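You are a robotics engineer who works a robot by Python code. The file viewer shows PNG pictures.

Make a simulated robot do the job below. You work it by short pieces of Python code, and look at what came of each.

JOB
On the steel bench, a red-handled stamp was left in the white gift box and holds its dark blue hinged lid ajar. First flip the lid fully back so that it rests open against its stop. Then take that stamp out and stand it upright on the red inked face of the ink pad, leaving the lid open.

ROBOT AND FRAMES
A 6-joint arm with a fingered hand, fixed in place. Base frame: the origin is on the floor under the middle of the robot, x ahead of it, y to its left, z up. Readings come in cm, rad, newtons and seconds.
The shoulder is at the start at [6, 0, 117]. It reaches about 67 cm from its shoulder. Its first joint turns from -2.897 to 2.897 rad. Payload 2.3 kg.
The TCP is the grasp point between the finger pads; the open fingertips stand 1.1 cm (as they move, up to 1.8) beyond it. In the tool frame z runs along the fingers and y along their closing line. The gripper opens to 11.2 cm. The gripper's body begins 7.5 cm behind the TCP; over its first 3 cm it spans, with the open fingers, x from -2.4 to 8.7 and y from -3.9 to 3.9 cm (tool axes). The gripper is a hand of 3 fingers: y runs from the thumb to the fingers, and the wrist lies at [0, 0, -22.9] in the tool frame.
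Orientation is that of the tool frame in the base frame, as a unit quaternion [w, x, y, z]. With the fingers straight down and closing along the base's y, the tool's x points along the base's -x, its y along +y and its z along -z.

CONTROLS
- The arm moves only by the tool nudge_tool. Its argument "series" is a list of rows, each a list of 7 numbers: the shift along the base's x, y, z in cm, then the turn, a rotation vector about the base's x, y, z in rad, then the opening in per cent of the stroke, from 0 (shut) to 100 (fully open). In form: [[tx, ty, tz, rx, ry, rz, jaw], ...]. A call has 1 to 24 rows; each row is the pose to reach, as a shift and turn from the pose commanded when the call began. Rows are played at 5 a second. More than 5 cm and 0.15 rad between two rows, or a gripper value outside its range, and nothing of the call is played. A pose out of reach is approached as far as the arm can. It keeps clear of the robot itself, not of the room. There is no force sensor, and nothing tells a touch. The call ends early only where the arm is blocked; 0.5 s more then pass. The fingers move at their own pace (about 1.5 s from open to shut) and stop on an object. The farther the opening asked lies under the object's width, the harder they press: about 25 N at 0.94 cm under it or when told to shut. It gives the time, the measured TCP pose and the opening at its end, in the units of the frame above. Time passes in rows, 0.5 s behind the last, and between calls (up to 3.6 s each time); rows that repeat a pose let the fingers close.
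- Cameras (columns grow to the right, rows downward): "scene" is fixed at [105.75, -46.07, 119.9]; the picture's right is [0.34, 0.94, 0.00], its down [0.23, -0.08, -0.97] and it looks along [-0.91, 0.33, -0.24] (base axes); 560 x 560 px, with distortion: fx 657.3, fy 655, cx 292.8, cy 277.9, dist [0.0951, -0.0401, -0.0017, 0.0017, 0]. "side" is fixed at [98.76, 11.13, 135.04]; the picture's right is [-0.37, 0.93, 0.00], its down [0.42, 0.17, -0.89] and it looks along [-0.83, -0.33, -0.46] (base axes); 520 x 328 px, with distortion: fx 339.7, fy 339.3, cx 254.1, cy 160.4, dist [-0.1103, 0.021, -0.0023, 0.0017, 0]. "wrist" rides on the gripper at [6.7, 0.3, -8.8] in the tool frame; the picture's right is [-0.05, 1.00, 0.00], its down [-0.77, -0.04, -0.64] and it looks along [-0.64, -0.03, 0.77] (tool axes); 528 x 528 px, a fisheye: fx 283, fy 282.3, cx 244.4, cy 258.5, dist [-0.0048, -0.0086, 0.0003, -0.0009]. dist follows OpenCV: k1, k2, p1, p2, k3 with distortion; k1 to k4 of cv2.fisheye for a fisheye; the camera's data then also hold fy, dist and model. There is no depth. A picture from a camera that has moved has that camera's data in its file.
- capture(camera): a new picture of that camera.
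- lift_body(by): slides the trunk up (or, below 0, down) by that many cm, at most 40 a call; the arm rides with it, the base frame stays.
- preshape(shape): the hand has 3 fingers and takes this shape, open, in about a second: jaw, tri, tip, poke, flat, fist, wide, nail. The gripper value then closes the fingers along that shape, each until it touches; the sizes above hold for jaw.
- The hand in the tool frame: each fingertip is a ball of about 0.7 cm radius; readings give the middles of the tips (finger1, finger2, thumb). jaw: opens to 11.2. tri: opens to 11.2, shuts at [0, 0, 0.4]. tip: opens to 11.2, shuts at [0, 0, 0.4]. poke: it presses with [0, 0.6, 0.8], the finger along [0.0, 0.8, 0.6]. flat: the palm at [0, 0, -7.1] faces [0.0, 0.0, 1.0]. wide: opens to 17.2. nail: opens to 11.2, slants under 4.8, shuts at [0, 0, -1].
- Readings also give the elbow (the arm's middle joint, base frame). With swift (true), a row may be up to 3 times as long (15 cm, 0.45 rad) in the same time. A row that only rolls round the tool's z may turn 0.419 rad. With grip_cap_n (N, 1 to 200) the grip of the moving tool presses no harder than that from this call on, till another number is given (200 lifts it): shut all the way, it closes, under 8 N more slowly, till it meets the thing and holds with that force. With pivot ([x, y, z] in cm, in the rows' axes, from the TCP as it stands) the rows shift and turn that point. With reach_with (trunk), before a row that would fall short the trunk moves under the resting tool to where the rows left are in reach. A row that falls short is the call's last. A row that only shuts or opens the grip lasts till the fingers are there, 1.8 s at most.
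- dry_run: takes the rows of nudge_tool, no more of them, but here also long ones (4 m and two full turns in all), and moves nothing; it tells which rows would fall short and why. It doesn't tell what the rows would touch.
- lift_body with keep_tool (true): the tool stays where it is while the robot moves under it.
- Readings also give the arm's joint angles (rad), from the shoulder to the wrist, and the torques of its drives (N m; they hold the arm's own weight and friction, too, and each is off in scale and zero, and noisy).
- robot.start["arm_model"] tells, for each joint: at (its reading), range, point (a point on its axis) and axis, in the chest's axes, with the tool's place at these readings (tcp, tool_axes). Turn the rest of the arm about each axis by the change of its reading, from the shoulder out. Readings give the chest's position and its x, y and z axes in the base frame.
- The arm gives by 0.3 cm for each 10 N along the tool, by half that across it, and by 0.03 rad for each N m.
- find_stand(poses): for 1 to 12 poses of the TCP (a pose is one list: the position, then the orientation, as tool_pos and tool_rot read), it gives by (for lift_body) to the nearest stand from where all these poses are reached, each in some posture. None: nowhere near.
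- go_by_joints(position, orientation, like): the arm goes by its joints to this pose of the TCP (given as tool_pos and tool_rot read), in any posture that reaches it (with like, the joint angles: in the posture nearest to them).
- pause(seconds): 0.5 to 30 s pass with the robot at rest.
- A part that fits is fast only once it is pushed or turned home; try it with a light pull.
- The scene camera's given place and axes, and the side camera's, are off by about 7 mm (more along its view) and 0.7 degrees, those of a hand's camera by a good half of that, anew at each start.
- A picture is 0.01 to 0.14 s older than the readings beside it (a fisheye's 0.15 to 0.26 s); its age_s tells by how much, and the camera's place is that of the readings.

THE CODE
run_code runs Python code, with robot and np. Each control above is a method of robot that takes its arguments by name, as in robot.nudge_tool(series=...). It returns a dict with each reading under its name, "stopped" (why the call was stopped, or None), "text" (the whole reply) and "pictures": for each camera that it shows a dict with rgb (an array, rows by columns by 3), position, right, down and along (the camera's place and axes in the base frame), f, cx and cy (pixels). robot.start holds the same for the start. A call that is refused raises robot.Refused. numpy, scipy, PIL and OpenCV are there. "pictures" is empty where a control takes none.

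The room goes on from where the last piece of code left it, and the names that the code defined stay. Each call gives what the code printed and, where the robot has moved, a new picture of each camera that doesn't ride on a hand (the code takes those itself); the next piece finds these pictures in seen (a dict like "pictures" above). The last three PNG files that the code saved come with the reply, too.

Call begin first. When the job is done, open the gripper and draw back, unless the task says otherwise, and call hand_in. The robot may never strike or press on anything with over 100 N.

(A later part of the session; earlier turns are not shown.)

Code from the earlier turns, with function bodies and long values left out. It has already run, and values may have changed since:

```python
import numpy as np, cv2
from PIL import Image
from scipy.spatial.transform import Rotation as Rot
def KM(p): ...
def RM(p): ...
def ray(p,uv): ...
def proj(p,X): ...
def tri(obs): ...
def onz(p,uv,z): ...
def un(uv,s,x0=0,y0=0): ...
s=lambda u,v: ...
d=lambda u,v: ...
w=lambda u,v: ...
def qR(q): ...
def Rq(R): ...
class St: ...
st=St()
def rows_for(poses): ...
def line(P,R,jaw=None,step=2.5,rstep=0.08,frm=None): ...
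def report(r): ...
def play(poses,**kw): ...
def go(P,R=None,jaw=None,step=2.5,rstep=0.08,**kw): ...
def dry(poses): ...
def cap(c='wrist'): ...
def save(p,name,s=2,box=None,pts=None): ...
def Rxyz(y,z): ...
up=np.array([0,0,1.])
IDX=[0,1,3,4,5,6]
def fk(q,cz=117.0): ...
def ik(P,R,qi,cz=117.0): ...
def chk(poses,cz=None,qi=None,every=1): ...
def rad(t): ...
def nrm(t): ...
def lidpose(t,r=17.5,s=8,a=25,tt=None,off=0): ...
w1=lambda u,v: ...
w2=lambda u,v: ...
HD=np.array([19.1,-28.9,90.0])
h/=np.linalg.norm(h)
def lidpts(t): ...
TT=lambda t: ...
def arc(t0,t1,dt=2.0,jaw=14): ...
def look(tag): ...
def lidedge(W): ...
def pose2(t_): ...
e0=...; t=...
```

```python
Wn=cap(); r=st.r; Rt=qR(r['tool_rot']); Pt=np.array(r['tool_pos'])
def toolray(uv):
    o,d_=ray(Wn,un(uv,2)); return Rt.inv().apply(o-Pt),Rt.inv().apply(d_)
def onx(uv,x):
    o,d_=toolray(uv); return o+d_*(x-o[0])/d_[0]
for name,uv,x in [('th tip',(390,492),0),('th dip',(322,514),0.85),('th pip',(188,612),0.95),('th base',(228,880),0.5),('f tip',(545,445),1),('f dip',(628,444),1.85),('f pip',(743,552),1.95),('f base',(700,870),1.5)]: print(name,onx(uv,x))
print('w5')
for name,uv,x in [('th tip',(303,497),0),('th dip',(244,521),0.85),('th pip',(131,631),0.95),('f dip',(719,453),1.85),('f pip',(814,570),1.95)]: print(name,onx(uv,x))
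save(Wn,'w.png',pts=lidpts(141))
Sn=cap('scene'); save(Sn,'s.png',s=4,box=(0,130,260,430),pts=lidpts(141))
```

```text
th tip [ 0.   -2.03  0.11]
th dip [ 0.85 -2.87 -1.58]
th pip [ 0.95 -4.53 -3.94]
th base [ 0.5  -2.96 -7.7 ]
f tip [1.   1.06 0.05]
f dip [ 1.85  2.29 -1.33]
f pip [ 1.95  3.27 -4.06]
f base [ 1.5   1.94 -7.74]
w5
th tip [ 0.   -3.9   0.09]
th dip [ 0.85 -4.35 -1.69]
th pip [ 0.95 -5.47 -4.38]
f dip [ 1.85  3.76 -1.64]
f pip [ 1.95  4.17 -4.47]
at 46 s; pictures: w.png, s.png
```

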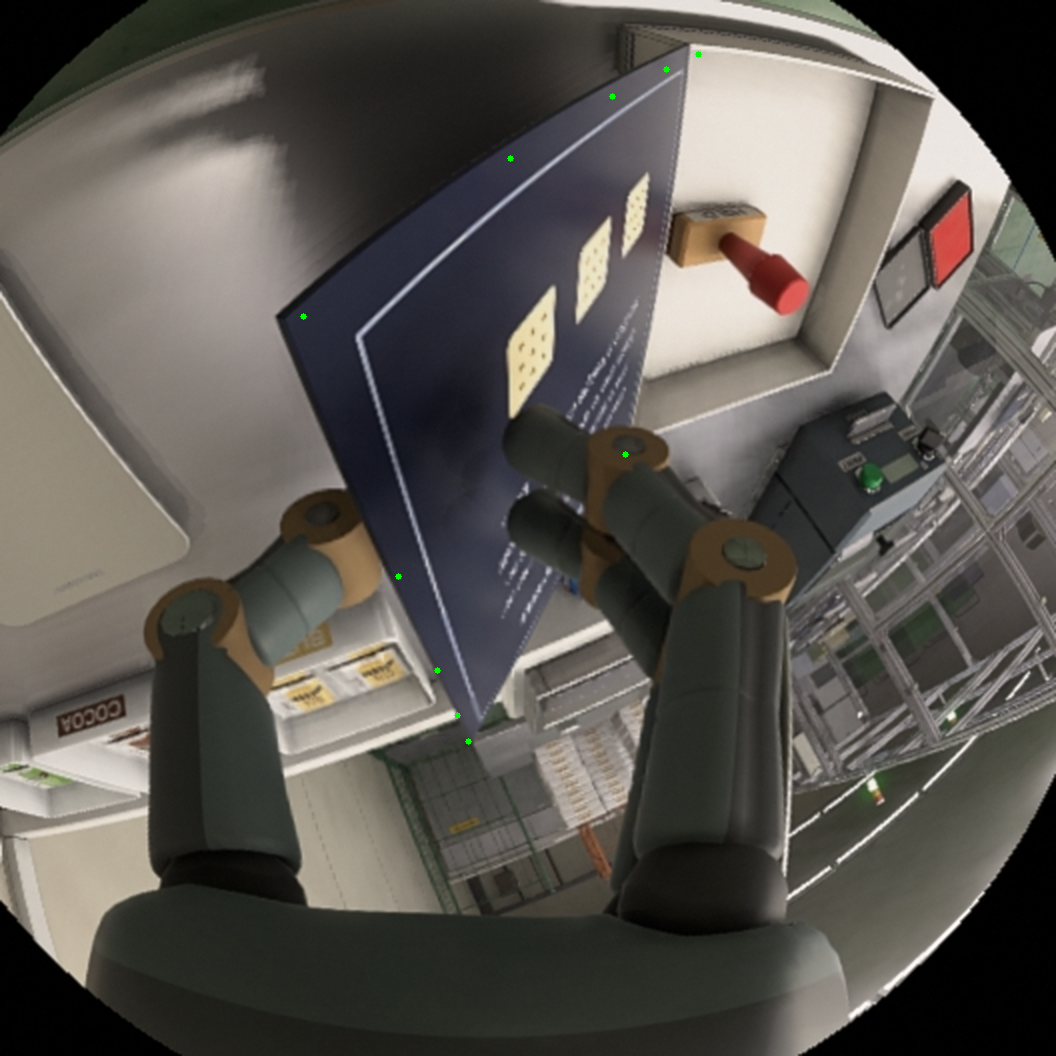

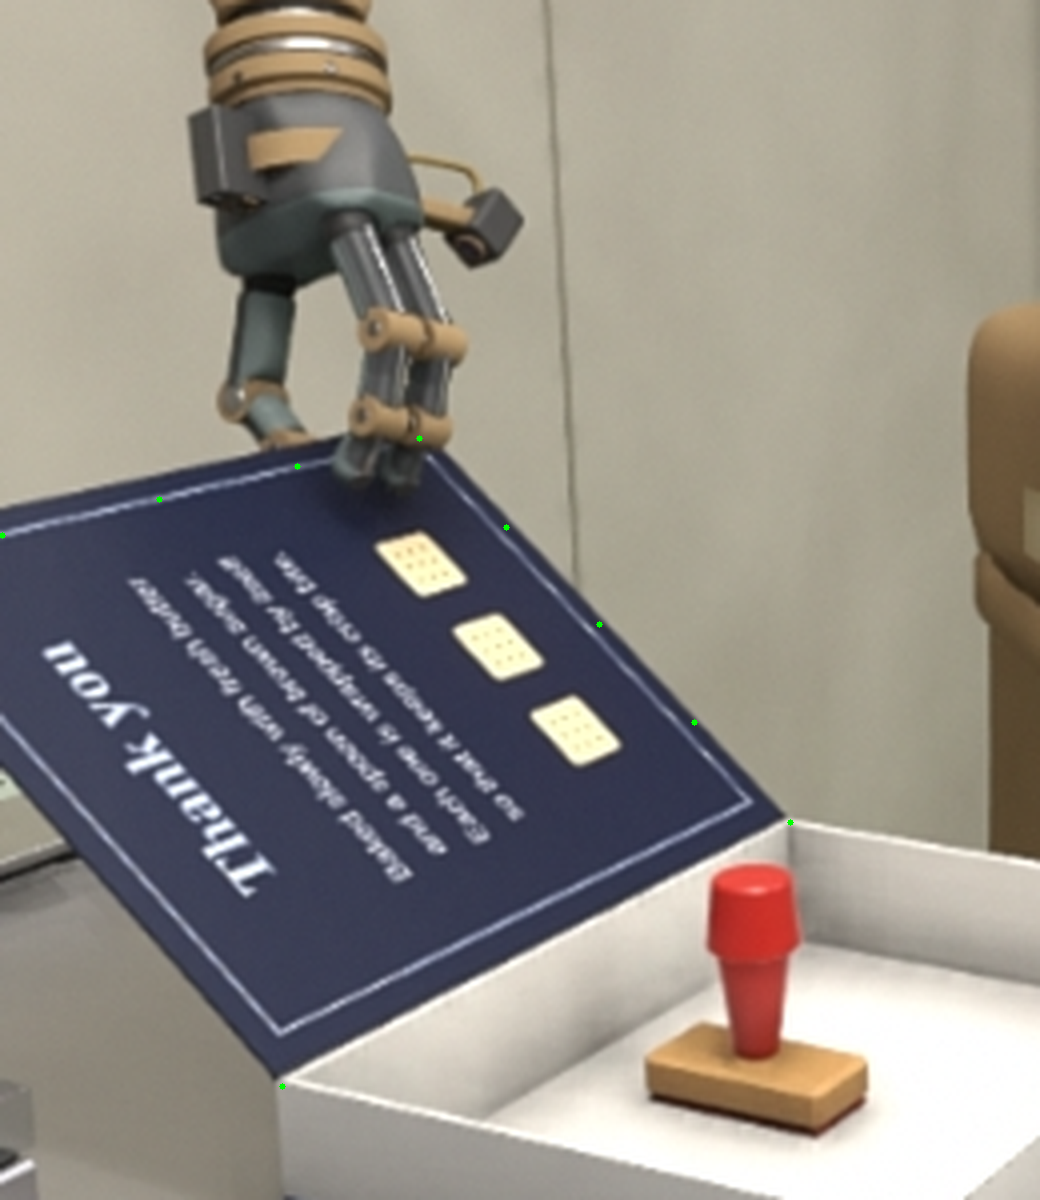

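```python
LL=19.8; S0L=-0.3
def hand(w):
    k=(w-1.57)/(5.04-1.57)
    th=np.array([[0,-1.57,.35],[0,-2.5,-1.3],[0,-4.15,-3.65],[0,-2.5,-7.6]])*(1-k)+k*np.array([[0,-3.3,.3],[0,-3.9,-1.45],[0,-5.05,-4.1],[0,-2.5,-7.6]])
    fg=np.array([[0,1.39,.4],[0,2.65,-1.05],[0,3.65,-3.8],[0,2.4,-7.6]])*(1-k)+k*np.array([[0,3.2,.4],[0,4.15,-1.35],[0,4.55,-4.2],[0,2.4,-7.6]])
    def ch(c): return np.vstack([np.linspace(c[i],c[i+1],4,endpoint=False) for i in range(3)]+[c[3:]])
    rr=np.full(13,.75); rr[0]=.7; rr[4]=.85; rr[8]=1.0
    T=ch(th); Fg=np.vstack([ch(fg)+[1,0,0],ch(fg)-[1,0,0]])
    B=np.array([[7,0.3,-9.],[0,2,-9.3],[0,-2,-9.3],[0,0,-9.3],[4,0,-9.5]])
    return T,rr,np.vstack([Fg,B]),np.r_[rr,rr,2,2.4,2.4,2.4,1.2]
def lidco(X,th): D=X-HD; return np.c_[D@h,D@rad(th),D@nrm(th)]
def lidd(X,th):
    c=lidco(X,th); ds=np.maximum(S0L-c[:,0],0); dr=np.maximum(c[:,1]-LL,0)
    return np.sqrt(ds**2+dr**2+c[:,2]**2)-0.1,c
def lidangle(P,R,w):
    T,rr,_,_=hand(w); X=R.apply(T)+P
    for th in np.arange(120,200,0.1):
        d_,c=lidd(X,th)
        if (d_-rr).min()<0: return th,int(np.argmin(d_-rr))
    return None,None
print(lidangle(Pt,Rt,1.57))
def leanR(az,be,taz):
    az,be,taz=np.radians([az,be,taz]); mz=np.array([np.cos(az)*np.sin(be),np.sin(az)*np.sin(be),np.cos(be)])
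    Rl=Rot.from_rotvec(np.cross(up,mz)/np.sin(be)*be)
    return Rl*Rxyz([-np.cos(taz),-np.sin(taz),0],-up)
mz=-st.R.apply([0,0,1]); az0=np.degrees(np.arctan2(mz[1],mz[0]))%360; be0=np.degrees(np.arccos(mz[2]))
ts=np.arange(200,250,0.2); taz0=ts[np.argmin([(leanR(az0,be0,x)*st.R.inv()).magnitude() for x in ts])]; print(az0,be0,taz0)
c0=lidco((st.R.apply(hand(1.57)[0][:1])+st.P),140); print(c0)
def plan(keys,cz,ths):
    keys=np.array(keys,float); out=[]; q=np.array(st.r['joint angles'])
    for u in ths:
        th,az,be,taz,s_,r_,w_=[np.interp(u,keys[:,0],keys[:,i]) for i in range(1,8)]
        R=leanR(az,be,taz); T,rr,O,ro=hand(w_)
        for n_ in np.arange(0.8,6,0.02):
            P=HD+h*s_+rad(th)*r_+nrm(th)*n_-R.apply(T[0]); d_,c=lidd(R.apply(T)+P,th)
            inside=(c[:,0]>S0L)&(c[:,1]<LL)
            if (d_-rr).min()>=0 and (c[inside,2]>0).all(): break
        do,co=lidd(R.apply(O)+P,th); q,e=ik(P,R,q,cz)
        out.append((P,R,w_/11.2*100))
        yield out[-1],'u %.1f th %.0f n %.2f contact %d clear %.2f minz %.1f'%(u,th,n_,np.argmin(d_-rr),(do-ro).min(),((R.apply(T)+P)[:,2]-rr).min())+' P %s q %s e %.2f'%(P,q[IDX],e)
keys=[[0,140,az0,be0,taz0,c0[0,0],c0[0,1],1.57],[3,141,170,32,200,3.2,17.0,2.6],[6,146,160,40,175,2.0,16.5,2.6],[12,170,157,47,160,1.8,16.5,2.6],[18,192,155,52,155,1.8,16.5,2.6]]
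for ps,s_ in plan(keys,108,range(19)): print(s_)
```

```text
(np.float64(140.69999999999882), 4)
182.67614715285822 27.669859755152416 220.9999999999988
[[ 5.61 17.75  0.93]]
u 0.0 th 140 n 0.90 contact 4 clear 0.73 minz 100.0 P [ 13.78 -41.81 101.6 ] q [ 1.64  1.04  0.45 -0.22  2.08 -3.  ] e 0.28
u 1.0 th 140 n 0.92 contact 4 clear 1.12 minz 99.8 P [ 13.51 -41.19 101.45] q [ 1.66  0.9   0.74 -0.09  1.87 -2.87] e 0.00
u 2.0 th 141 n 0.96 contact 4 clear 1.46 minz 99.5 P [ 13.24 -40.61 101.3 ] q [ 1.68  0.79  0.97  0.02  1.7  -2.76] e 0.00
u 3.0 th 141 n 1.00 contact 4 clear 1.62 minz 99.2 P [ 12.96 -40.08 101.16] q [ 1.7   0.71  1.14  0.12  1.57 -2.67] e 0.00
u 4.0 th 143 n 1.02 contact 4 clear 1.47 minz 98.7 P [ 12.58 -40.15 100.75] q [ 1.73  0.68  1.23  0.21  1.48 -2.58] e 0.00
u 5.0 th 144 n 1.06 contact 4 clear 1.28 minz 98.2 P [ 12.16 -40.23 100.31] q [ 1.76  0.66  1.32  0.31  1.41 -2.51] e 0.00
u 6.0 th 146 n 1.08 contact 4 clear 1.09 minz 97.6 P [ 11.72 -40.27  99.88] q [ 1.8   0.64  1.41  0.41  1.33 -2.45] e 0.00
u 7.0 th 150 n 1.14 contact 4 clear 1.01 minz 96.6 P [ 11.25 -40.72  98.85] q [ 1.82  0.68  1.41  0.45  1.32 -2.45] e 0.00
u 8.0 th 154 n 1.20 contact 4 clear 0.93 minz 95.5 P [ 10.82 -41.11  97.78] q [ 1.83  0.72  1.41  0.48  1.3  -2.46] e 0.00
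u 9.0 th 158 n 1.26 contact 4 clear 0.87 minz 94.3 P [ 10.45 -41.45  96.67] q [ 1.85  0.76  1.4   0.52  1.29 -2.46] e 0.00
u 10.0 th 162 n 1.30 contact 4 clear 0.82 minz 93.2 P [ 10.15 -41.72  95.55] q [ 1.86  0.8   1.4   0.56  1.27 -2.47] e 0.00
u 11.0 th 166 n 1.34 contact 4 clear 0.79 minz 92.0 P [  9.89 -41.93  94.41] q [ 1.88  0.84  1.41  0.61  1.26 -2.48] e 0.00
u 12.0 th 170 n 1.36 contact 4 clear 0.78 minz 90.8 P [  9.7  -42.08  93.28] q [ 1.89  0.87  1.41  0.65  1.24 -2.49] e 0.00
u 13.0 th 174 n 1.38 contact 4 clear 0.79 minz 89.7 P [  9.62 -42.14  92.22] q [ 1.9   0.91  1.41  0.68  1.23 -2.52] e 0.00
u 14.0 th 177 n 1.42 contact 4 clear 0.78 minz 88.6 P [  9.59 -42.15  91.13] q [ 1.9   0.94  1.42  0.72  1.22 -2.55] e 0.00
u 15.0 th 181 n 1.44 contact 4 clear 0.71 minz 87.6 P [  9.61 -42.11  90.07] q [ 1.91  0.97  1.42  0.76  1.2  -2.59] e 0.00
u 16.0 th 185 n 1.44 contact 4 clear 0.62 minz 86.5 P [  9.68 -42.02  89.04] q [ 1.91  1.    1.43  0.8   1.19 -2.62] e 0.00
u 17.0 th 188 n 1.46 contact 4 clear 0.51 minz 85.5 P [  9.8  -41.88  88.  ] q [ 1.92  1.03  1.44  0.84  1.18 -2.66] e 0.00
u 18.0 th 192 n 1.46 contact 4 clear 0.41 minz 84.4 P [  9.97 -41.7   86.99] q [ 1.92  1.07  1.45  0.88  1.17 -2.7 ] e 0.00
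at 46 s; pictures: none, as the robot has not moved
```

```python
def est_angle(pics,lo=120,hi=200):
    # strongest contrast along the lid's far side edge and free edge
    from scipy.ndimage import map_coordinates
    ths=np.arange(lo,hi,0.25); out=[]
    for p_,edges in pics:
        a=p_['rgb'].astype(float); g=a[...,0]+a[...,1]; sc=[]
        for th in ths:
            if edges=='side':
                pi=[HD+h*23.4+rad(th)*r_ for r_ in np.linspace(3,19,40)]; po=[HD+h*24.4+rad(th)*r_ for r_ in np.linspace(3,19,40)]
            else:
                pi=[HD+h*s_+rad(th)*19.1 for s_ in np.linspace(9,23,40)]; po=[HD+h*s_+rad(th)*20.6 for s_ in np.linspace(9,23,40)]
            ui=proj(p_,pi);uo=proj(p_,po); ok=(ui[:,0]>1)&(uo[:,0]>1)
            sc.append((map_coordinates(g,uo[ok].T[::-1],order=1)-map_coordinates(g,ui[ok].T[::-1],order=1)).mean())
        sc=np.array(sc); m=sc>sc.max()*0.9; out.append(round(float(ths[m].mean()),1))
    return out
def look2(tag):
    W=cap(); S=cap('scene'); D=cap('side')
    a=np.array(Image.fromarray(W['rgb']).resize((700,700),Image.LANCZOS))
    b=np.array(Image.fromarray(S['rgb']).crop((0,130,350,480)).resize((700,700),Image.LANCZOS))
    c=np.array(Image.fromarray(D['rgb']).crop((120,60,295,235)).resize((700,700),Image.LANCZOS))
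    Image.fromarray(np.hstack([a,b,c])).save(tag+'.png'); e=est_angle([(S,'side'),(D,'free')]); print('lid angle',e); return e
def seg(u0,u1,n): return [ps for ps,_ in plan(keys,st.r['chest position'][2],np.linspace(u0,u1,n+1)[1:])]
look2('a')
pl=seg(0,3,12); chk(pl,every=4); play(pl); robot.pause(seconds=0.5); look2('b');
```

```text
lid angle [141.0, 134.9]
0 [ 13.71 -41.65 101.57] [ 1.64  1.03  0.89  0.05  1.56 -2.94] e 0.00 wrist [  2.97 -41.95 121.76]
4 [ 13.44 -41.04 101.41] [ 1.66  0.95  1.07  0.15  1.43 -2.86] e 0.00 wrist [  2.21 -40.53 121.32]
8 [ 13.17 -40.48 101.26] [ 1.69  0.89  1.22  0.24  1.31 -2.79] e 0.00 wrist [  1.51 -39.08 120.88]
11 [ 12.96 -40.08 101.16] [ 1.7   0.85  1.32  0.31  1.24 -2.75] e 0.00 wrist [  1.03 -37.97 120.56]
t 49.3 pos [13.09, -40.28, 101.13] err [ 0.13 -0.2  -0.03] rerr [-0.1 -0.2  0.1] w 2.5 stopped None q [1.695, 0.852, 0.0, 1.314, 0.316, 1.236, -2.747] chest z 117.0
lid angle [141.5, 135.5]
at 50 s; pictures: scene, side
```

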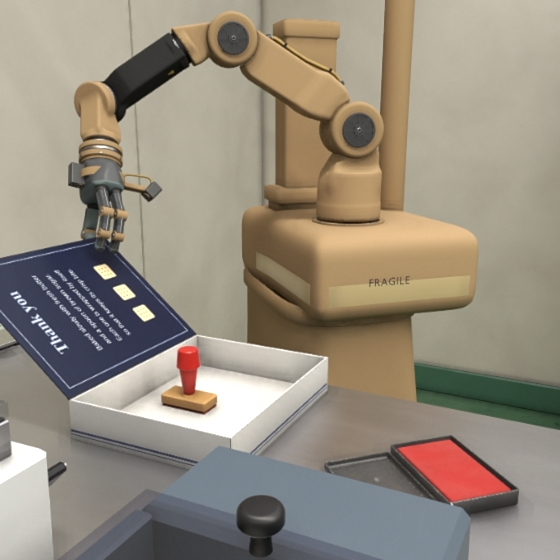

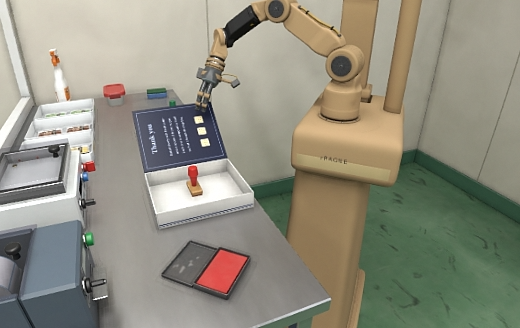

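```python
def look2(tag):
    W=cap(); S=cap('scene'); D=cap('side')
    a=np.array(Image.fromarray(W['rgb']).resize((900,900),Image.LANCZOS))
    b=np.array(Image.fromarray(S['rgb']).crop((0,170,300,470)).resize((450,450),Image.LANCZOS))
    c=np.array(Image.fromarray(D['rgb']).crop((120,80,270,230)).resize((450,450),Image.LANCZOS))
    Image.fromarray(np.hstack([a,np.vstack([b,c])])).save(tag+'.png'); e=est_angle([(S,'side'),(D,'free')]); print('lid angle',e); return e
pl=seg(3,5,8); play(pl); robot.pause(seconds=0.5); look2('a');
```

```text
t 51.8 pos [12.14, -40.5, 100.25] err [-0.02 -0.27 -0.06] rerr [-0.3  0.1  0.2] w 2.5 stopped None q [1.758, 0.845, 0.0, 1.438, 0.517, 1.129, -2.649] chest z 117.0
lid angle [145.0, 139.5]
at 52 s; pictures: scene, side, a.png
```

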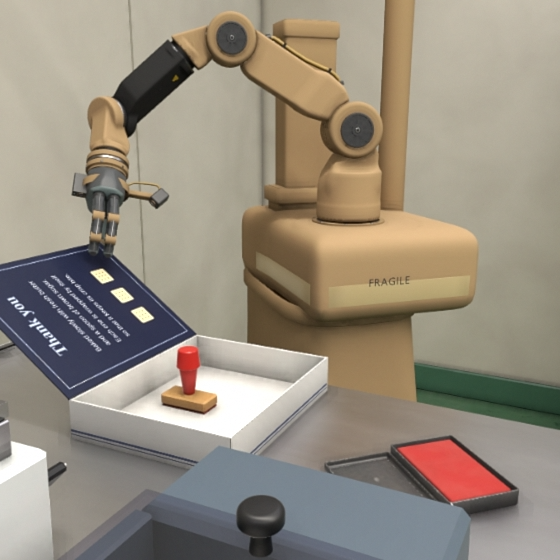

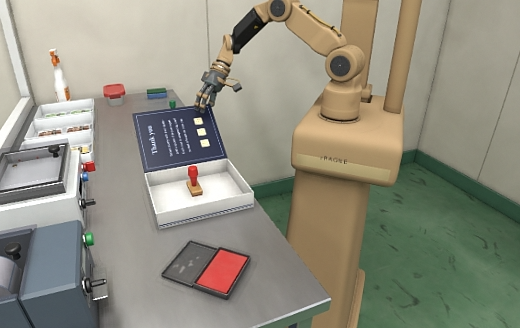

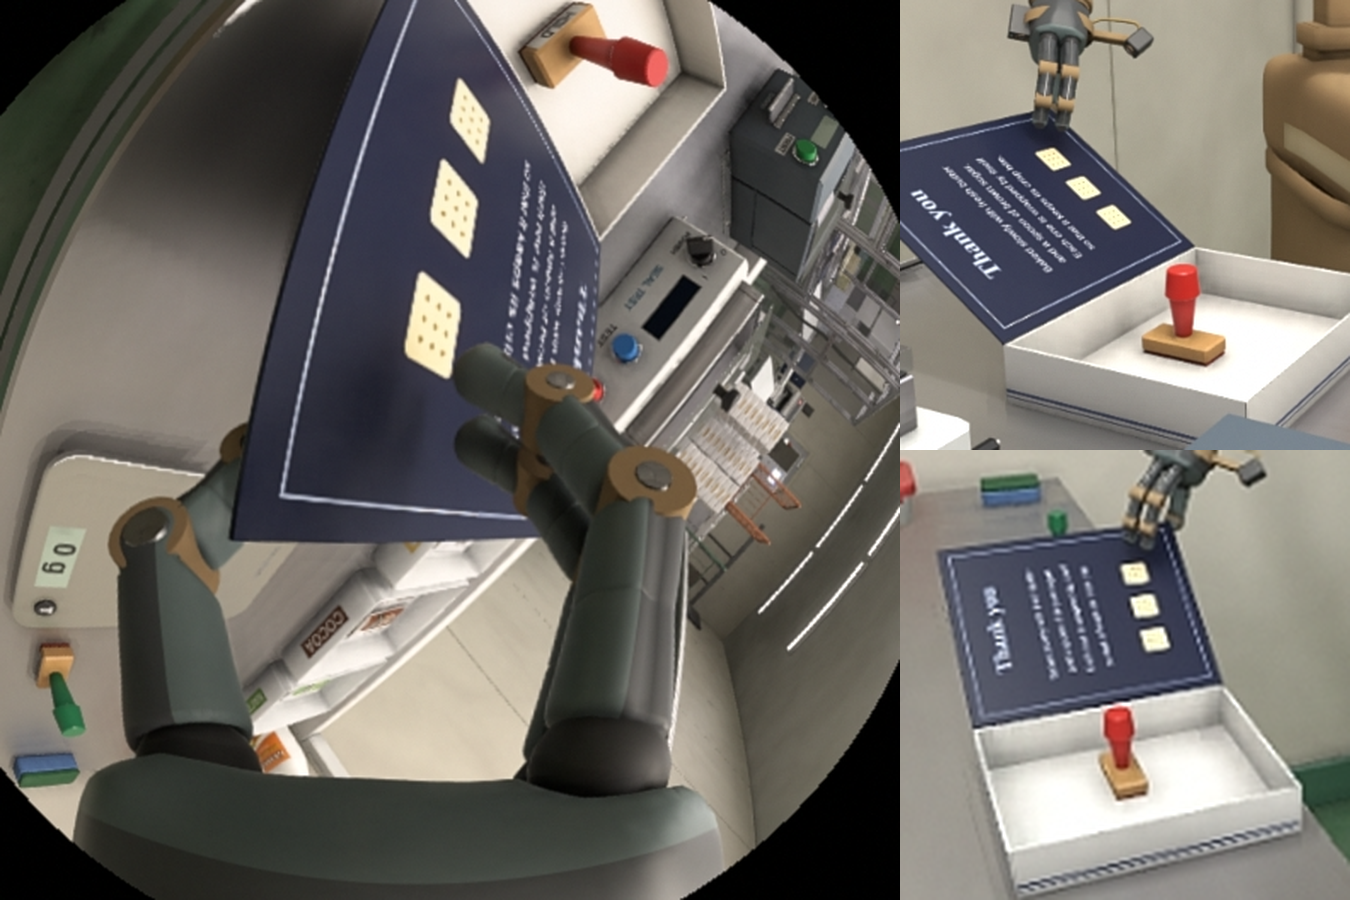

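```python
for ps,s_ in plan(keys,117,range(5,19,2)): print(s_)
u=5; prev=145.0
while u<11:
    du=1 if u<6 else 0.75
    play(seg(u,u+du,4)); u+=du; robot.pause(seconds=0.5); e=look2('a'); exp=np.interp(u,np.array(keys)[:,0],np.array(keys)[:,1]); print(u,exp,e)
    if e[0]<exp-1.0: break
```

```text
u 5.0 th 144 n 1.06 contact 4 clear 1.28 minz 98.2 P [ 12.16 -40.23 100.31] q [ 1.76  0.84  1.45  0.51  1.14 -2.65] e 0.00
u 7.0 th 150 n 1.14 contact 4 clear 1.01 minz 96.6 P [ 11.25 -40.72  98.85] q [ 1.82  0.89  1.48  0.65  1.1  -2.63] e 0.00
u 9.0 th 158 n 1.26 contact 4 clear 0.87 minz 94.3 P [ 10.45 -41.45  96.67] q [ 1.85  0.99  1.42  0.71  1.11 -2.64] e 0.00
u 11.0 th 166 n 1.34 contact 4 clear 0.79 minz 92.0 P [  9.89 -41.93  94.41] q [ 1.88  1.09  1.36  0.77  1.12 -2.65] e 0.00
u 13.0 th 174 n 1.38 contact 4 clear 0.79 minz 89.7 P [  9.62 -42.14  92.22] q [ 1.9   1.19  1.31  0.82  1.12 -2.68] e 0.00
u 15.0 th 181 n 1.44 contact 4 clear 0.71 minz 87.6 P [  9.61 -42.11  90.07] q [ 1.91  1.28  1.27  0.87  1.13 -2.72] e 0.00
u 17.0 th 188 n 1.46 contact 4 clear 0.51 minz 85.5 P [  9.8  -41.88  88.  ] q [ 1.92  1.36  1.23  0.93  1.13 -2.77] e 0.00
t 53.5 pos [11.9, -40.51, 99.88] err [ 0.18 -0.24 -0.  ] rerr [-0.2  0.1  0.1] w 2.5 stopped None q [1.787, 0.841, 0.0, 1.503, 0.621, 1.086, -2.616] chest z 117.0
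lid angle [146.4, 141.1]
6 146.0 [146.4, 141.1]
t 55.0 pos [11.41, -40.75, 99.08] err [ 0.05 -0.14 -0.04] rerr [-0.1 -0.2  0.1] w 2.5 stopped None q [1.805, 0.881, 0.0, 1.48, 0.646, 1.098, -2.628] chest z 117.0
lid angle [149.0, 144.2]
6.75 149.0 [149.0, 144.2]
t 56.8 pos [11.12, -41.08, 98.37] err [ 0.1  -0.15  0.06] rerr [ 0.1 -0.1  0.2] w 2.5 stopped None q [1.817, 0.92, 0.0, 1.452, 0.66, 1.101, -2.623] chest z 117.0
lid angle [151.9, 147.5]
7.5 152.0 [151.9, 147.5]
t 58.5 pos [10.85, -41.38, 97.34] err [ 0.13 -0.18 -0.16] rerr [-0.3  0.3  0.3] w 2.5 stopped None q [1.827, 0.958, 0.0, 1.433, 0.684, 1.096, -2.63] chest z 117.0
lid angle [155.1, 150.9]
8.25 155.0 [155.1, 150.9]
t 60.2 pos [10.61, -41.81, 96.63] err [ 0.16 -0.36 -0.04] rerr [-0.1 -0.3 -0. ] w 2.5 stopped None q [1.843, 1.002, 0.0, 1.407, 0.71, 1.107, -2.634] chest z 117.0
lid angle [157.8, 153.9]
9.0 158.0 [157.8, 153.9]
t 61.8 pos [10.44, -41.96, 95.74] err [ 0.22 -0.3  -0.11] rerr [-0.1 -0.4  0.2] w 2.5 stopped None q [1.855, 1.042, 0.0, 1.384, 0.731, 1.115, -2.641] chest z 117.0
lid angle [160.4, 157.1]
9.75 161.0 [160.4, 157.1]
t 63.3 pos [10.08, -42.12, 94.92] err [ 0.07 -0.29 -0.07] rerr [-0.4 -0.1  0.1] w 2.5 stopped None q [1.864, 1.077, 0.0, 1.365, 0.754, 1.112, -2.648] chest z 117.0
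lid angle [163.1, 160.8]
10.5 164.0 [163.1, 160.8]
t 64.9 pos [9.89, -42.19, 93.98] err [ 0.05 -0.22 -0.16] rerr [-0.2  0.1  0.2] w 2.5 stopped None q [1.871, 1.11, 0.0, 1.349, 0.777, 1.112, -2.646] chest z 117.0
lid angle [165.8, 163.6]
11.25 167.0 [165.8, 163.6]
at 65 s; pictures: scene, side, a.png
```

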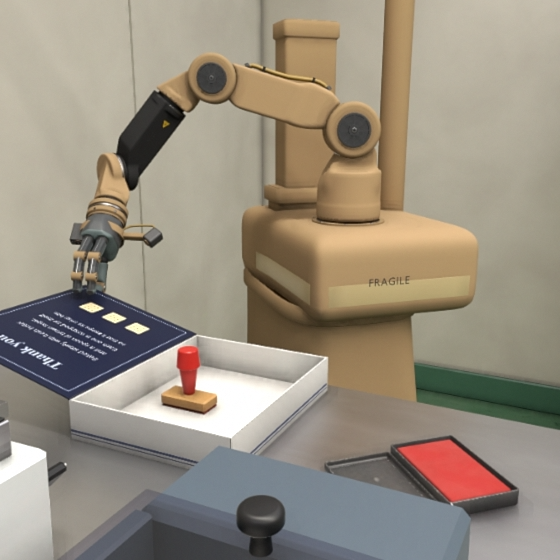

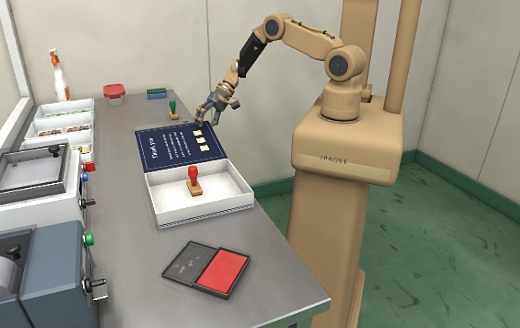

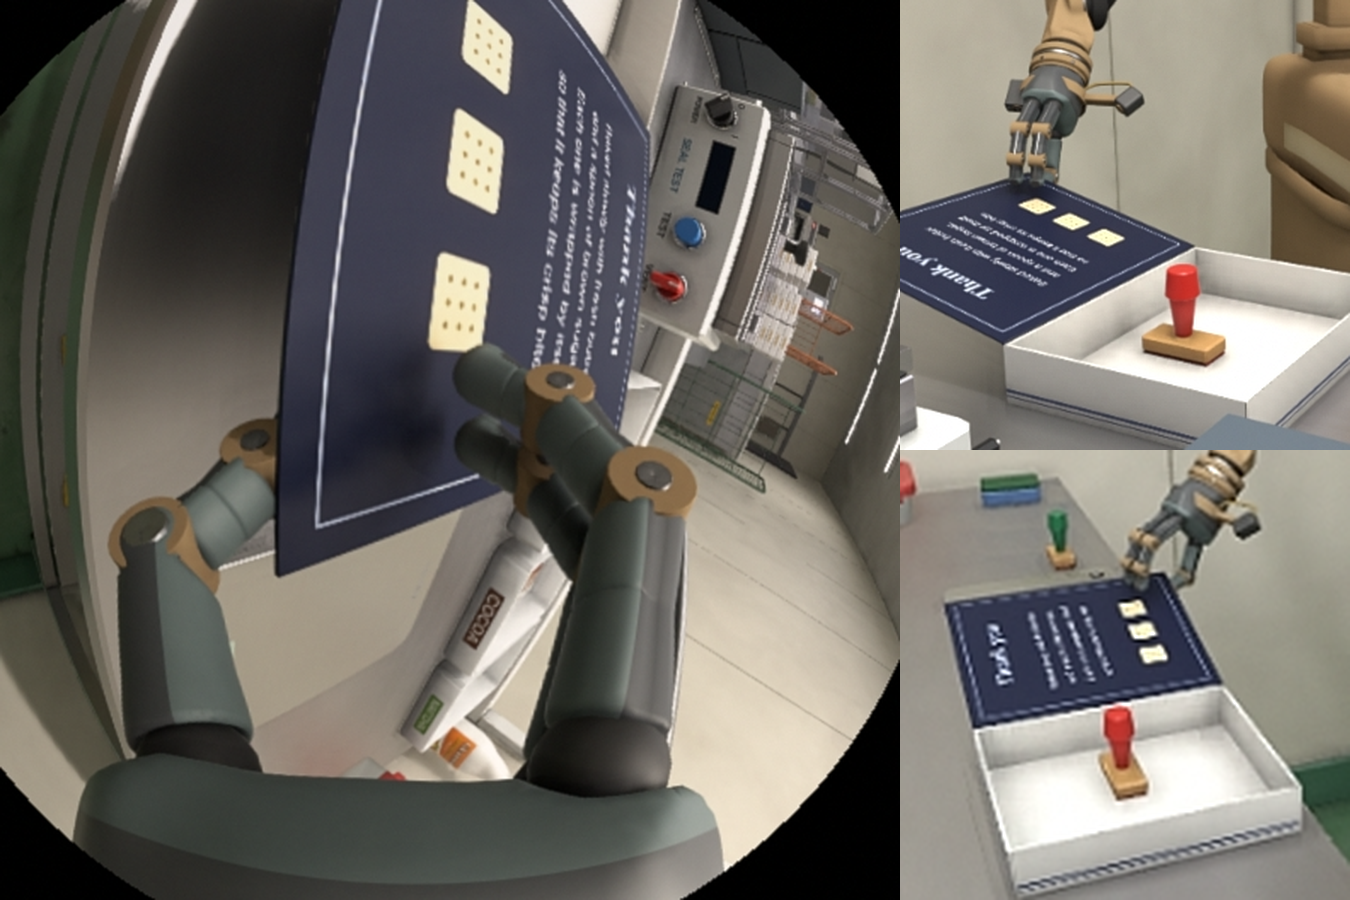

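```python
prev=np.array(e)
while u<15.6:
    play(seg(u,u+0.55,3)); u+=0.55; robot.pause(seconds=0.5); e=np.array(look2('a')); exp=np.interp(u,np.array(keys)[:,0],np.array(keys)[:,1]); print(u,exp,e-prev)
    if (e-prev).mean()<1.1: break
    prev=e
```

```text
t 66.3 pos [9.62, -42.31, 93.41] err [-0.12 -0.26 -0.09] rerr [-0.1 -0.4  0.2] w 2.5 stopped None q [1.881, 1.147, 0.0, 1.319, 0.785, 1.129, -2.646] chest z 117.0
lid angle [167.9, 165.9]
11.8 169.2 [2.1 2.3]
t 67.7 pos [9.69, -42.35, 92.76] err [ 0.02 -0.24 -0.13] rerr [-0.2  0.3  0.4] w 2.5 stopped None q [1.883, 1.169, 0.0, 1.311, 0.803, 1.119, -2.655] chest z 117.0
lid angle [170.0, 168.0]
12.350000000000001 171.28333333333333 [2.1 2.1]
t 69.1 pos [9.69, -42.28, 92.28] err [ 0.06 -0.15 -0.04] rerr [0.2 0.3 0.3] w 2.5 stopped None q [1.888, 1.19, 0.0, 1.3, 0.812, 1.122, -2.658] chest z 117.0
lid angle [171.6, 169.8]
12.900000000000002 173.3 [1.6 1.8]
t 70.6 pos [9.61, -42.4, 91.74] err [ 0.01 -0.25  0.01] rerr [-0.  0.  0.] w 2.5 stopped None q [1.892, 1.216, 0.0, 1.288, 0.834, 1.121, -2.677] chest z 117.0
lid angle [173.8, 172.0]
13.450000000000003 175.31666666666666 [2.2 2.2]
t 71.9 pos [9.67, -42.3, 91.11] err [ 0.08 -0.15 -0.02] rerr [-0.1 -0.1 -0.1] w 2.5 stopped None q [1.897, 1.239, 0.0, 1.283, 0.853, 1.122, -2.697] chest z 117.0
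lid angle [176.6, 174.1]
14.000000000000004 177.33333333333334 [2.8 2.1]
t 73.2 pos [9.71, -42.29, 90.45] err [ 0.11 -0.16 -0.11] rerr [-0.2 -0.2  0.4] w 2.5 stopped None q [1.899, 1.269, 0.0, 1.257, 0.86, 1.129, -2.709] chest z 117.0
lid angle [178.2, 176.0]
14.550000000000004 179.35000000000002 [1.6 1.9]
t 74.6 pos [9.76, -42.41, 89.78] err [ 0.14 -0.31 -0.19] rerr [-0.2  0.2  0.2] w 2.5 stopped None q [1.897, 1.285, 0.0, 1.26, 0.883, 1.115, -2.723] chest z 117.0
lid angle [180.2, 178.4]
15.100000000000005 181.36666666666667 [2.  2.4]
t 76.0 pos [9.87, -42.23, 89.33] err [ 0.22 -0.18 -0.07] rerr [0.  0.1 0.1] w 2.5 stopped None q [1.901, 1.306, 0.0, 1.251, 0.897, 1.119, -2.731] chest z 117.0
lid angle [181.9, 178.4]
15.650000000000006 183.38333333333335 [1.7 0. ]
at 76 s; pictures: scene, side, a.png
```

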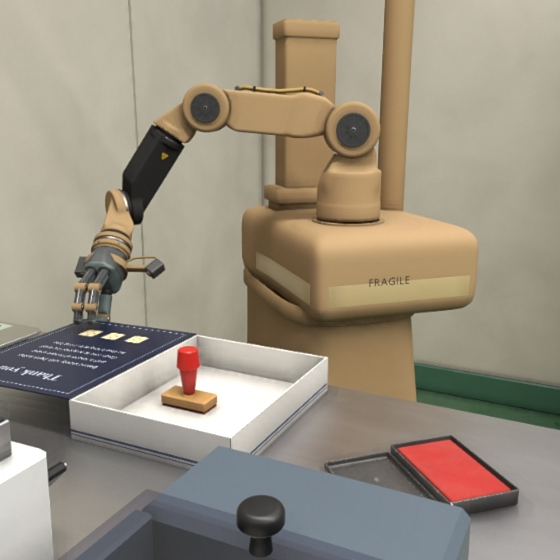

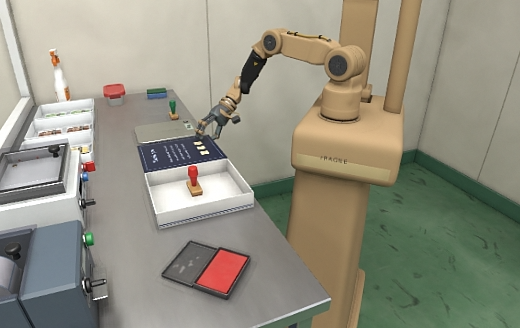

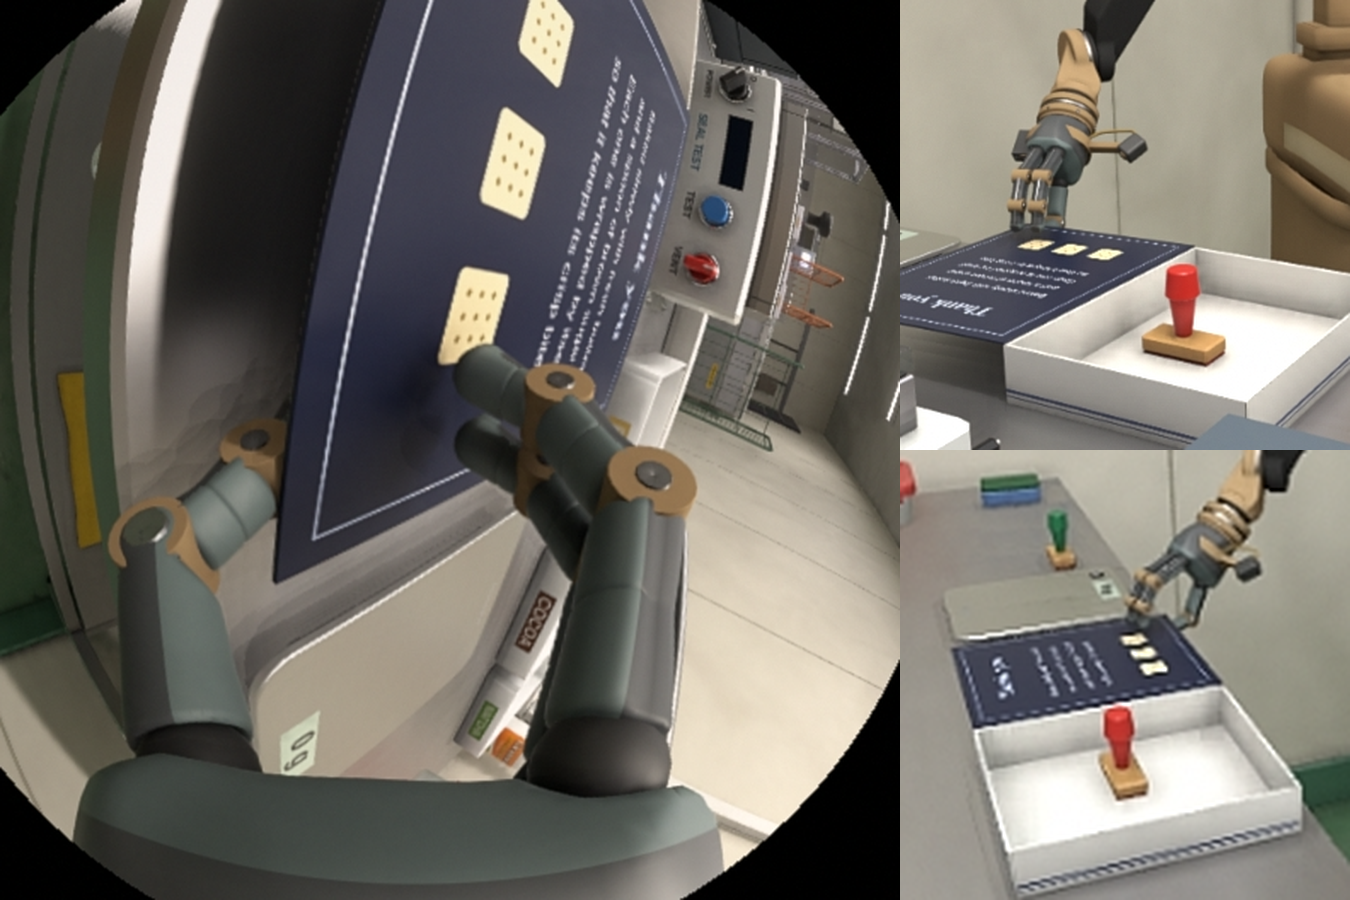

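```python
play(seg(u,u+0.7,4)); u+=0.7; robot.pause(seconds=0.5); e=np.array(look2('a'))
```

```text
t 77.4 pos [9.71, -42.23, 88.83] err [-0.01 -0.25  0.15] rerr [-0.2  0.1  0. ] w 2.5 stopped None q [1.906, 1.333, 0.0, 1.237, 0.915, 1.121, -2.751] chest z 117.0
lid angle [182.5, 178.4]
at 78 s; pictures: scene, side, a.png
```

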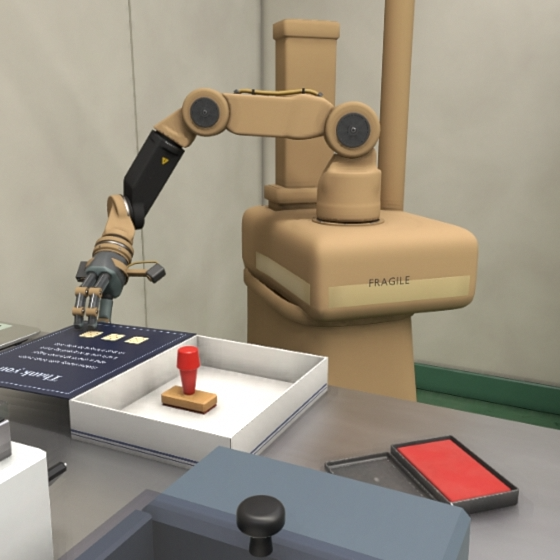

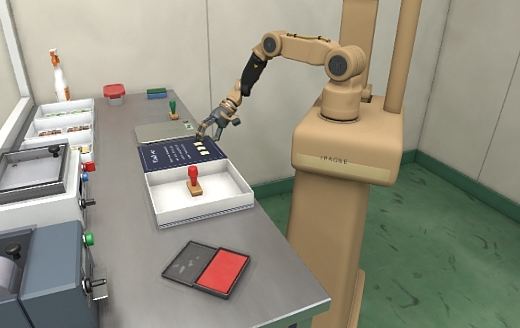

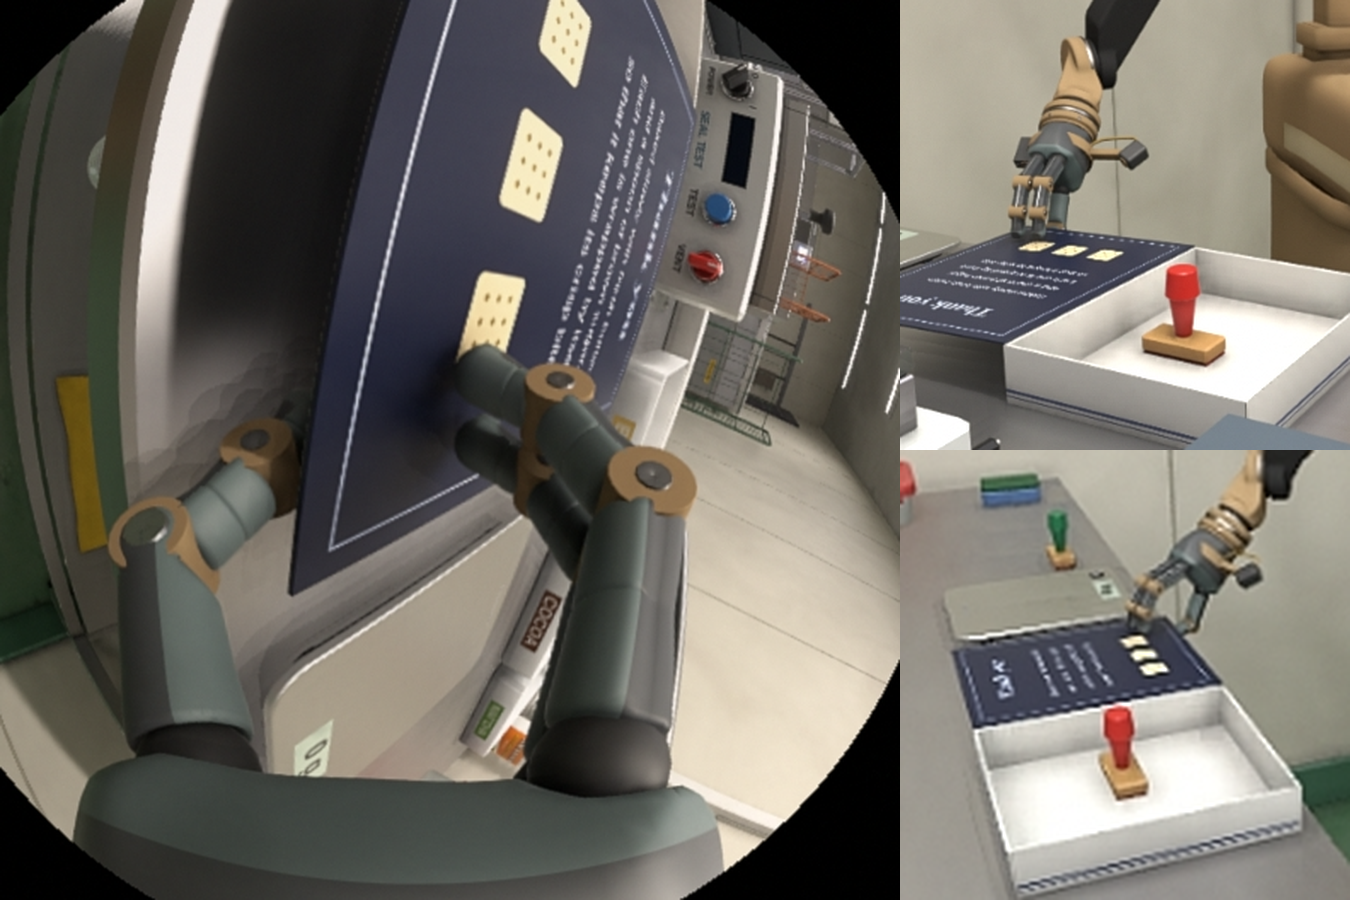

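```python
pl=line(st.P-h*1.0+[0,0,0.15],st.R,step=0.5); pl+=line(st.P-h*5.5+[0,0,0.3],st.R,step=0.8,frm=pl[-1][:2]); chk(pl,every=4)
play(pl); robot.pause(seconds=0.5); look2('a');
```

```text
0 [  9.49 -41.74  88.73] [ 1.92  1.33  1.25  0.91  1.13 -2.77] e 0.00 wrist [ -6.6  -34.42 103.24]
4 [  7.97 -40.19  88.88] [ 1.98  1.29  1.33  0.89  1.14 -2.84] e 0.00 wrist [ -8.12 -32.87 103.39]
8 [  5.87 -38.04  88.98] [ 2.06  1.26  1.42  0.86  1.16 -2.92] e 0.00 wrist [-10.22 -30.73 103.49]
t 80.1 pos [6.09, -38.2, 89.16] err [ 0.22 -0.16  0.18] rerr [-0.3  0.2  0.1] w 2.5 stopped None q [2.047, 1.255, 0.0, 1.436, 0.878, 1.147, -2.925] chest z 117.03
lid angle [182.5, 178.4]
at 81 s; pictures: scene, side, a.png
```

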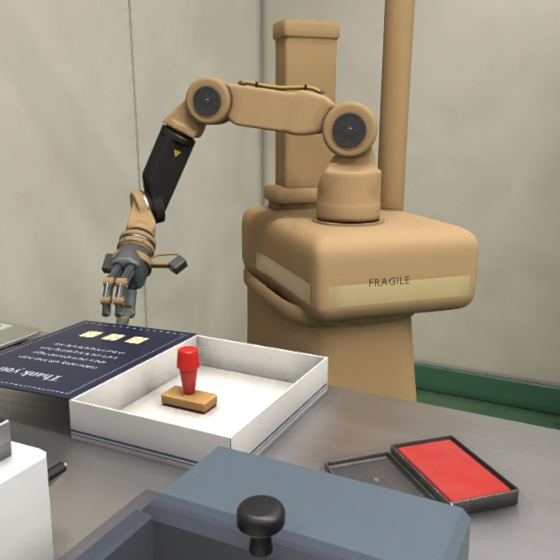

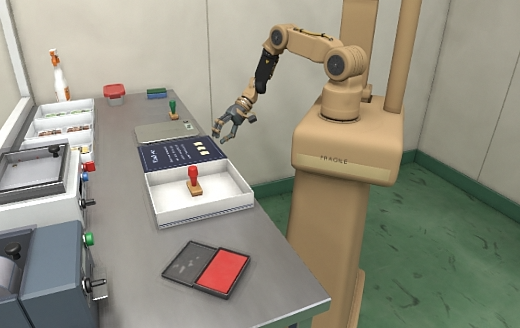

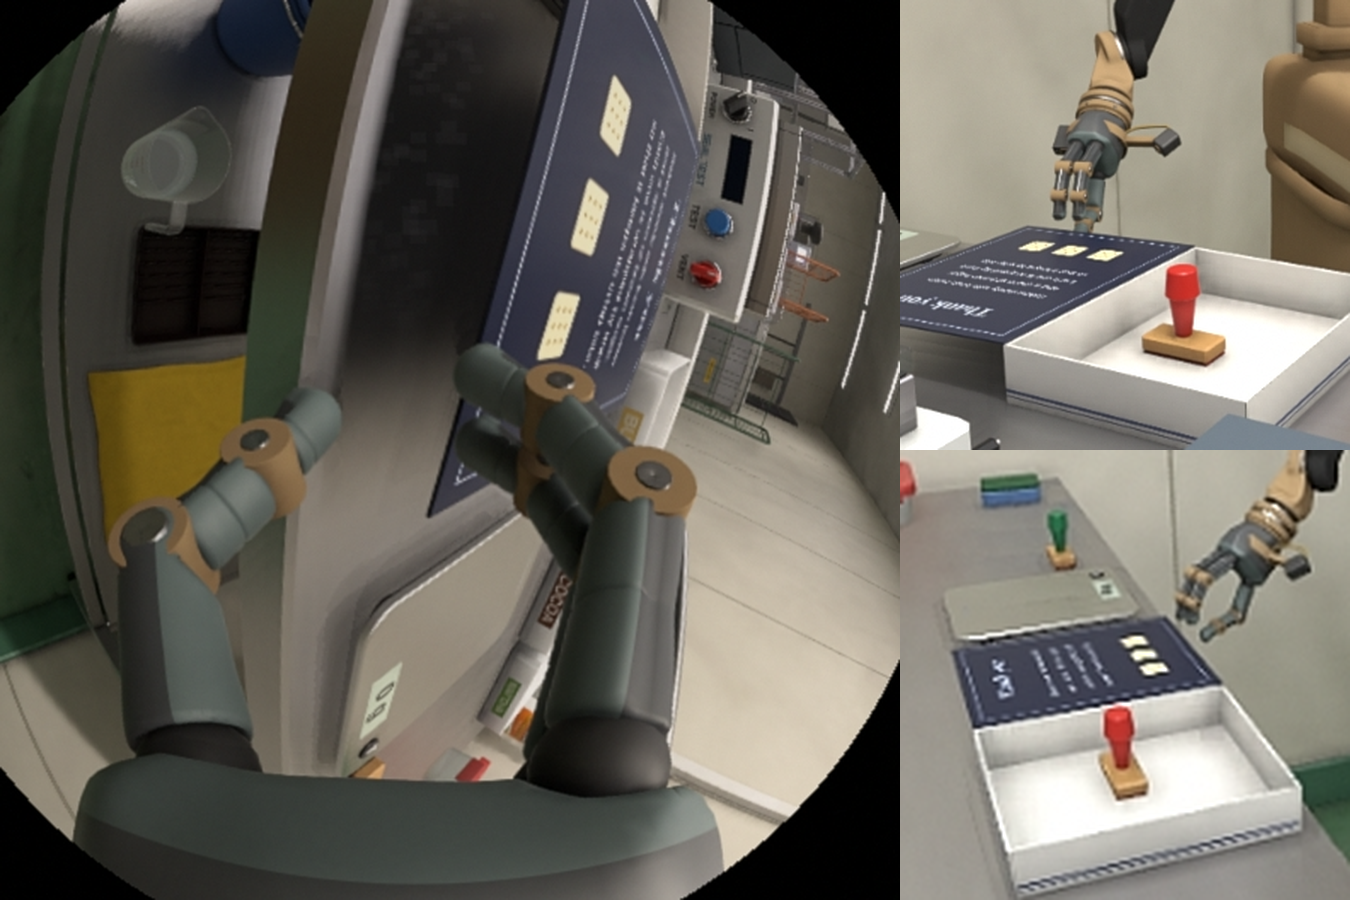

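```python
def gR(psi,be):
    psi,be=np.radians([psi,be]); return Rxyz([np.sin(psi),-np.cos(psi),0],[np.cos(psi)*np.sin(be),np.sin(psi)*np.sin(be),-np.cos(be)])
SP=np.array([32.5,-32.8,92.0]); PAD=np.array([56.55,-12.15,86.75])
Rg=gR(18,27); Rp=gR(-20,27)
p1=line(st.P+[0,0,5],Rot.from_rotvec([0,0,-0.15])*st.R,st.jaw)
p2=line([16,-34,102],gR(25,35),50,frm=p1[-1][:2])
p3=line(SP-Rg.apply([0,0,8]),Rg,50,frm=p2[-1][:2])
p4=line(SP,Rg,50,frm=p3[-1][:2]); p5=line(SP+[0,0,9],Rg,50,frm=p4[-1][:2])
p6=line(PAD+[0,0,13],Rp,50,frm=p5[-1][:2]); p7=line(PAD+[0,0,6.5],Rp,50,frm=p6[-1][:2])
q=None
for pp in (p1,p2,p3,p4,p5,p6,p7): q=chk(pp,qi=q,every=4); print()
r=robot.dry_run(series=rows_for([pp[-1] for pp in (p1,p2,p3,p4,p5,p6,p7)])); print(r['text'])
```

```text
0 [  5.87 -38.04  91.48] [ 2.06  1.13  1.58  0.96  1.11 -2.93] e 0.00 wrist [ -9.62 -29.55 105.99]
1 [  5.87 -38.04  93.98] [ 2.05  1.01  1.72  1.05  1.07 -2.92] e 0.00 wrist [ -8.94 -28.41 108.49]

0 [  6.59 -37.76  94.55] [ 2.02  0.96  1.74  1.01  1.03 -2.78] e 0.00 wrist [ -7.92 -28.95 109.88]
4 [  9.49 -36.6   96.84] [ 1.87  0.82  1.72  0.72  0.99 -2.13] e 0.00 wrist [ -3.92 -31.69 114.71]
8 [ 12.38 -35.44  99.14] [ 1.74  0.79  1.55  0.37  1.19 -1.58] e 0.00 wrist [ -0.16 -35.07 118.26]
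12 [ 15.28 -34.29 101.43] [ 1.64  0.87  1.28  0.1   1.55 -1.24] e 0.00 wrist [  3.3  -38.66 120.41]
13 [ 16. -34. 102.] [ 1.62  0.9   1.19  0.04  1.66 -1.18] e 0.00 wrist [  4.1  -39.55 120.73]

0 [ 18.17 -33.99 101.52] [ 1.56  0.89  1.24  0.09  1.56 -1.09] e 0.00 wrist [  6.58 -39.13 120.55]
4 [ 26.87 -33.94  99.61] [ 1.3   0.9   1.26  0.21  1.28 -0.71] e 0.00 wrist [ 16.62 -37.52 119.73]
5 [ 29.05 -33.92  99.13] [ 1.23  0.92  1.22  0.21  1.24 -0.61] e 0.00 wrist [ 19.16 -37.13 119.5 ]

0 [ 29.91 -33.64  97.35] [ 1.21  0.97  1.23  0.25  1.18 -0.6 ] e 0.00 wrist [ 20.02 -36.85 117.72]
3 [ 32.5 -32.8  92. ] [ 1.14  1.12  1.18  0.35  1.03 -0.57] e 0.00 wrist [ 22.61 -36.01 112.37]

0 [ 32.5  -32.8   94.25] [ 1.14  1.06  1.2   0.31  1.08 -0.55] e 0.00 wrist [ 22.61 -36.01 114.62]
3 [ 32.5 -32.8 101. ] [ 1.14  0.9   1.18  0.19  1.26 -0.5 ] e 0.00 wrist [ 22.61 -36.01 121.37]

0 [ 34.35 -31.21 100.9 ] [ 1.08  0.84  1.29  0.25  1.14 -0.39] e 0.00 wrist [ 24.31 -33.92 121.28]
4 [ 41.75 -24.86 100.52] [0.79 0.74 1.51 0.4  0.76 0.09] e 0.00 wrist [ 31.37 -25.48 120.89]
8 [ 49.15 -18.5  100.13] [0.48 0.79 1.43 0.17 0.57 0.84] e 0.00 wrist [ 38.86 -17.01 120.51]
12 [ 56.55 -12.15  99.75] [ 0.21  1.04  0.96 -0.31  0.79  1.57] e 0.00 wrist [ 46.78  -8.61 120.12]

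0 [ 56.55 -12.15  97.58] [ 0.21  1.08  0.97 -0.3   0.72  1.6 ] e 0.00 wrist [ 46.78  -8.61 117.96]
2 [ 56.55 -12.15  93.25] [ 0.21  1.19  0.96 -0.29  0.61  1.65] e 0.00 wrist [ 46.78  -8.61 113.62]

every row is in reach
fingertips at the last pose, as now bent (base frame): [[57.0, -14.5, 93.3], [55.3, -13.9, 92.4], [57.5, -10.5, 92.9]]
at 81 s; pictures: scene, side
```

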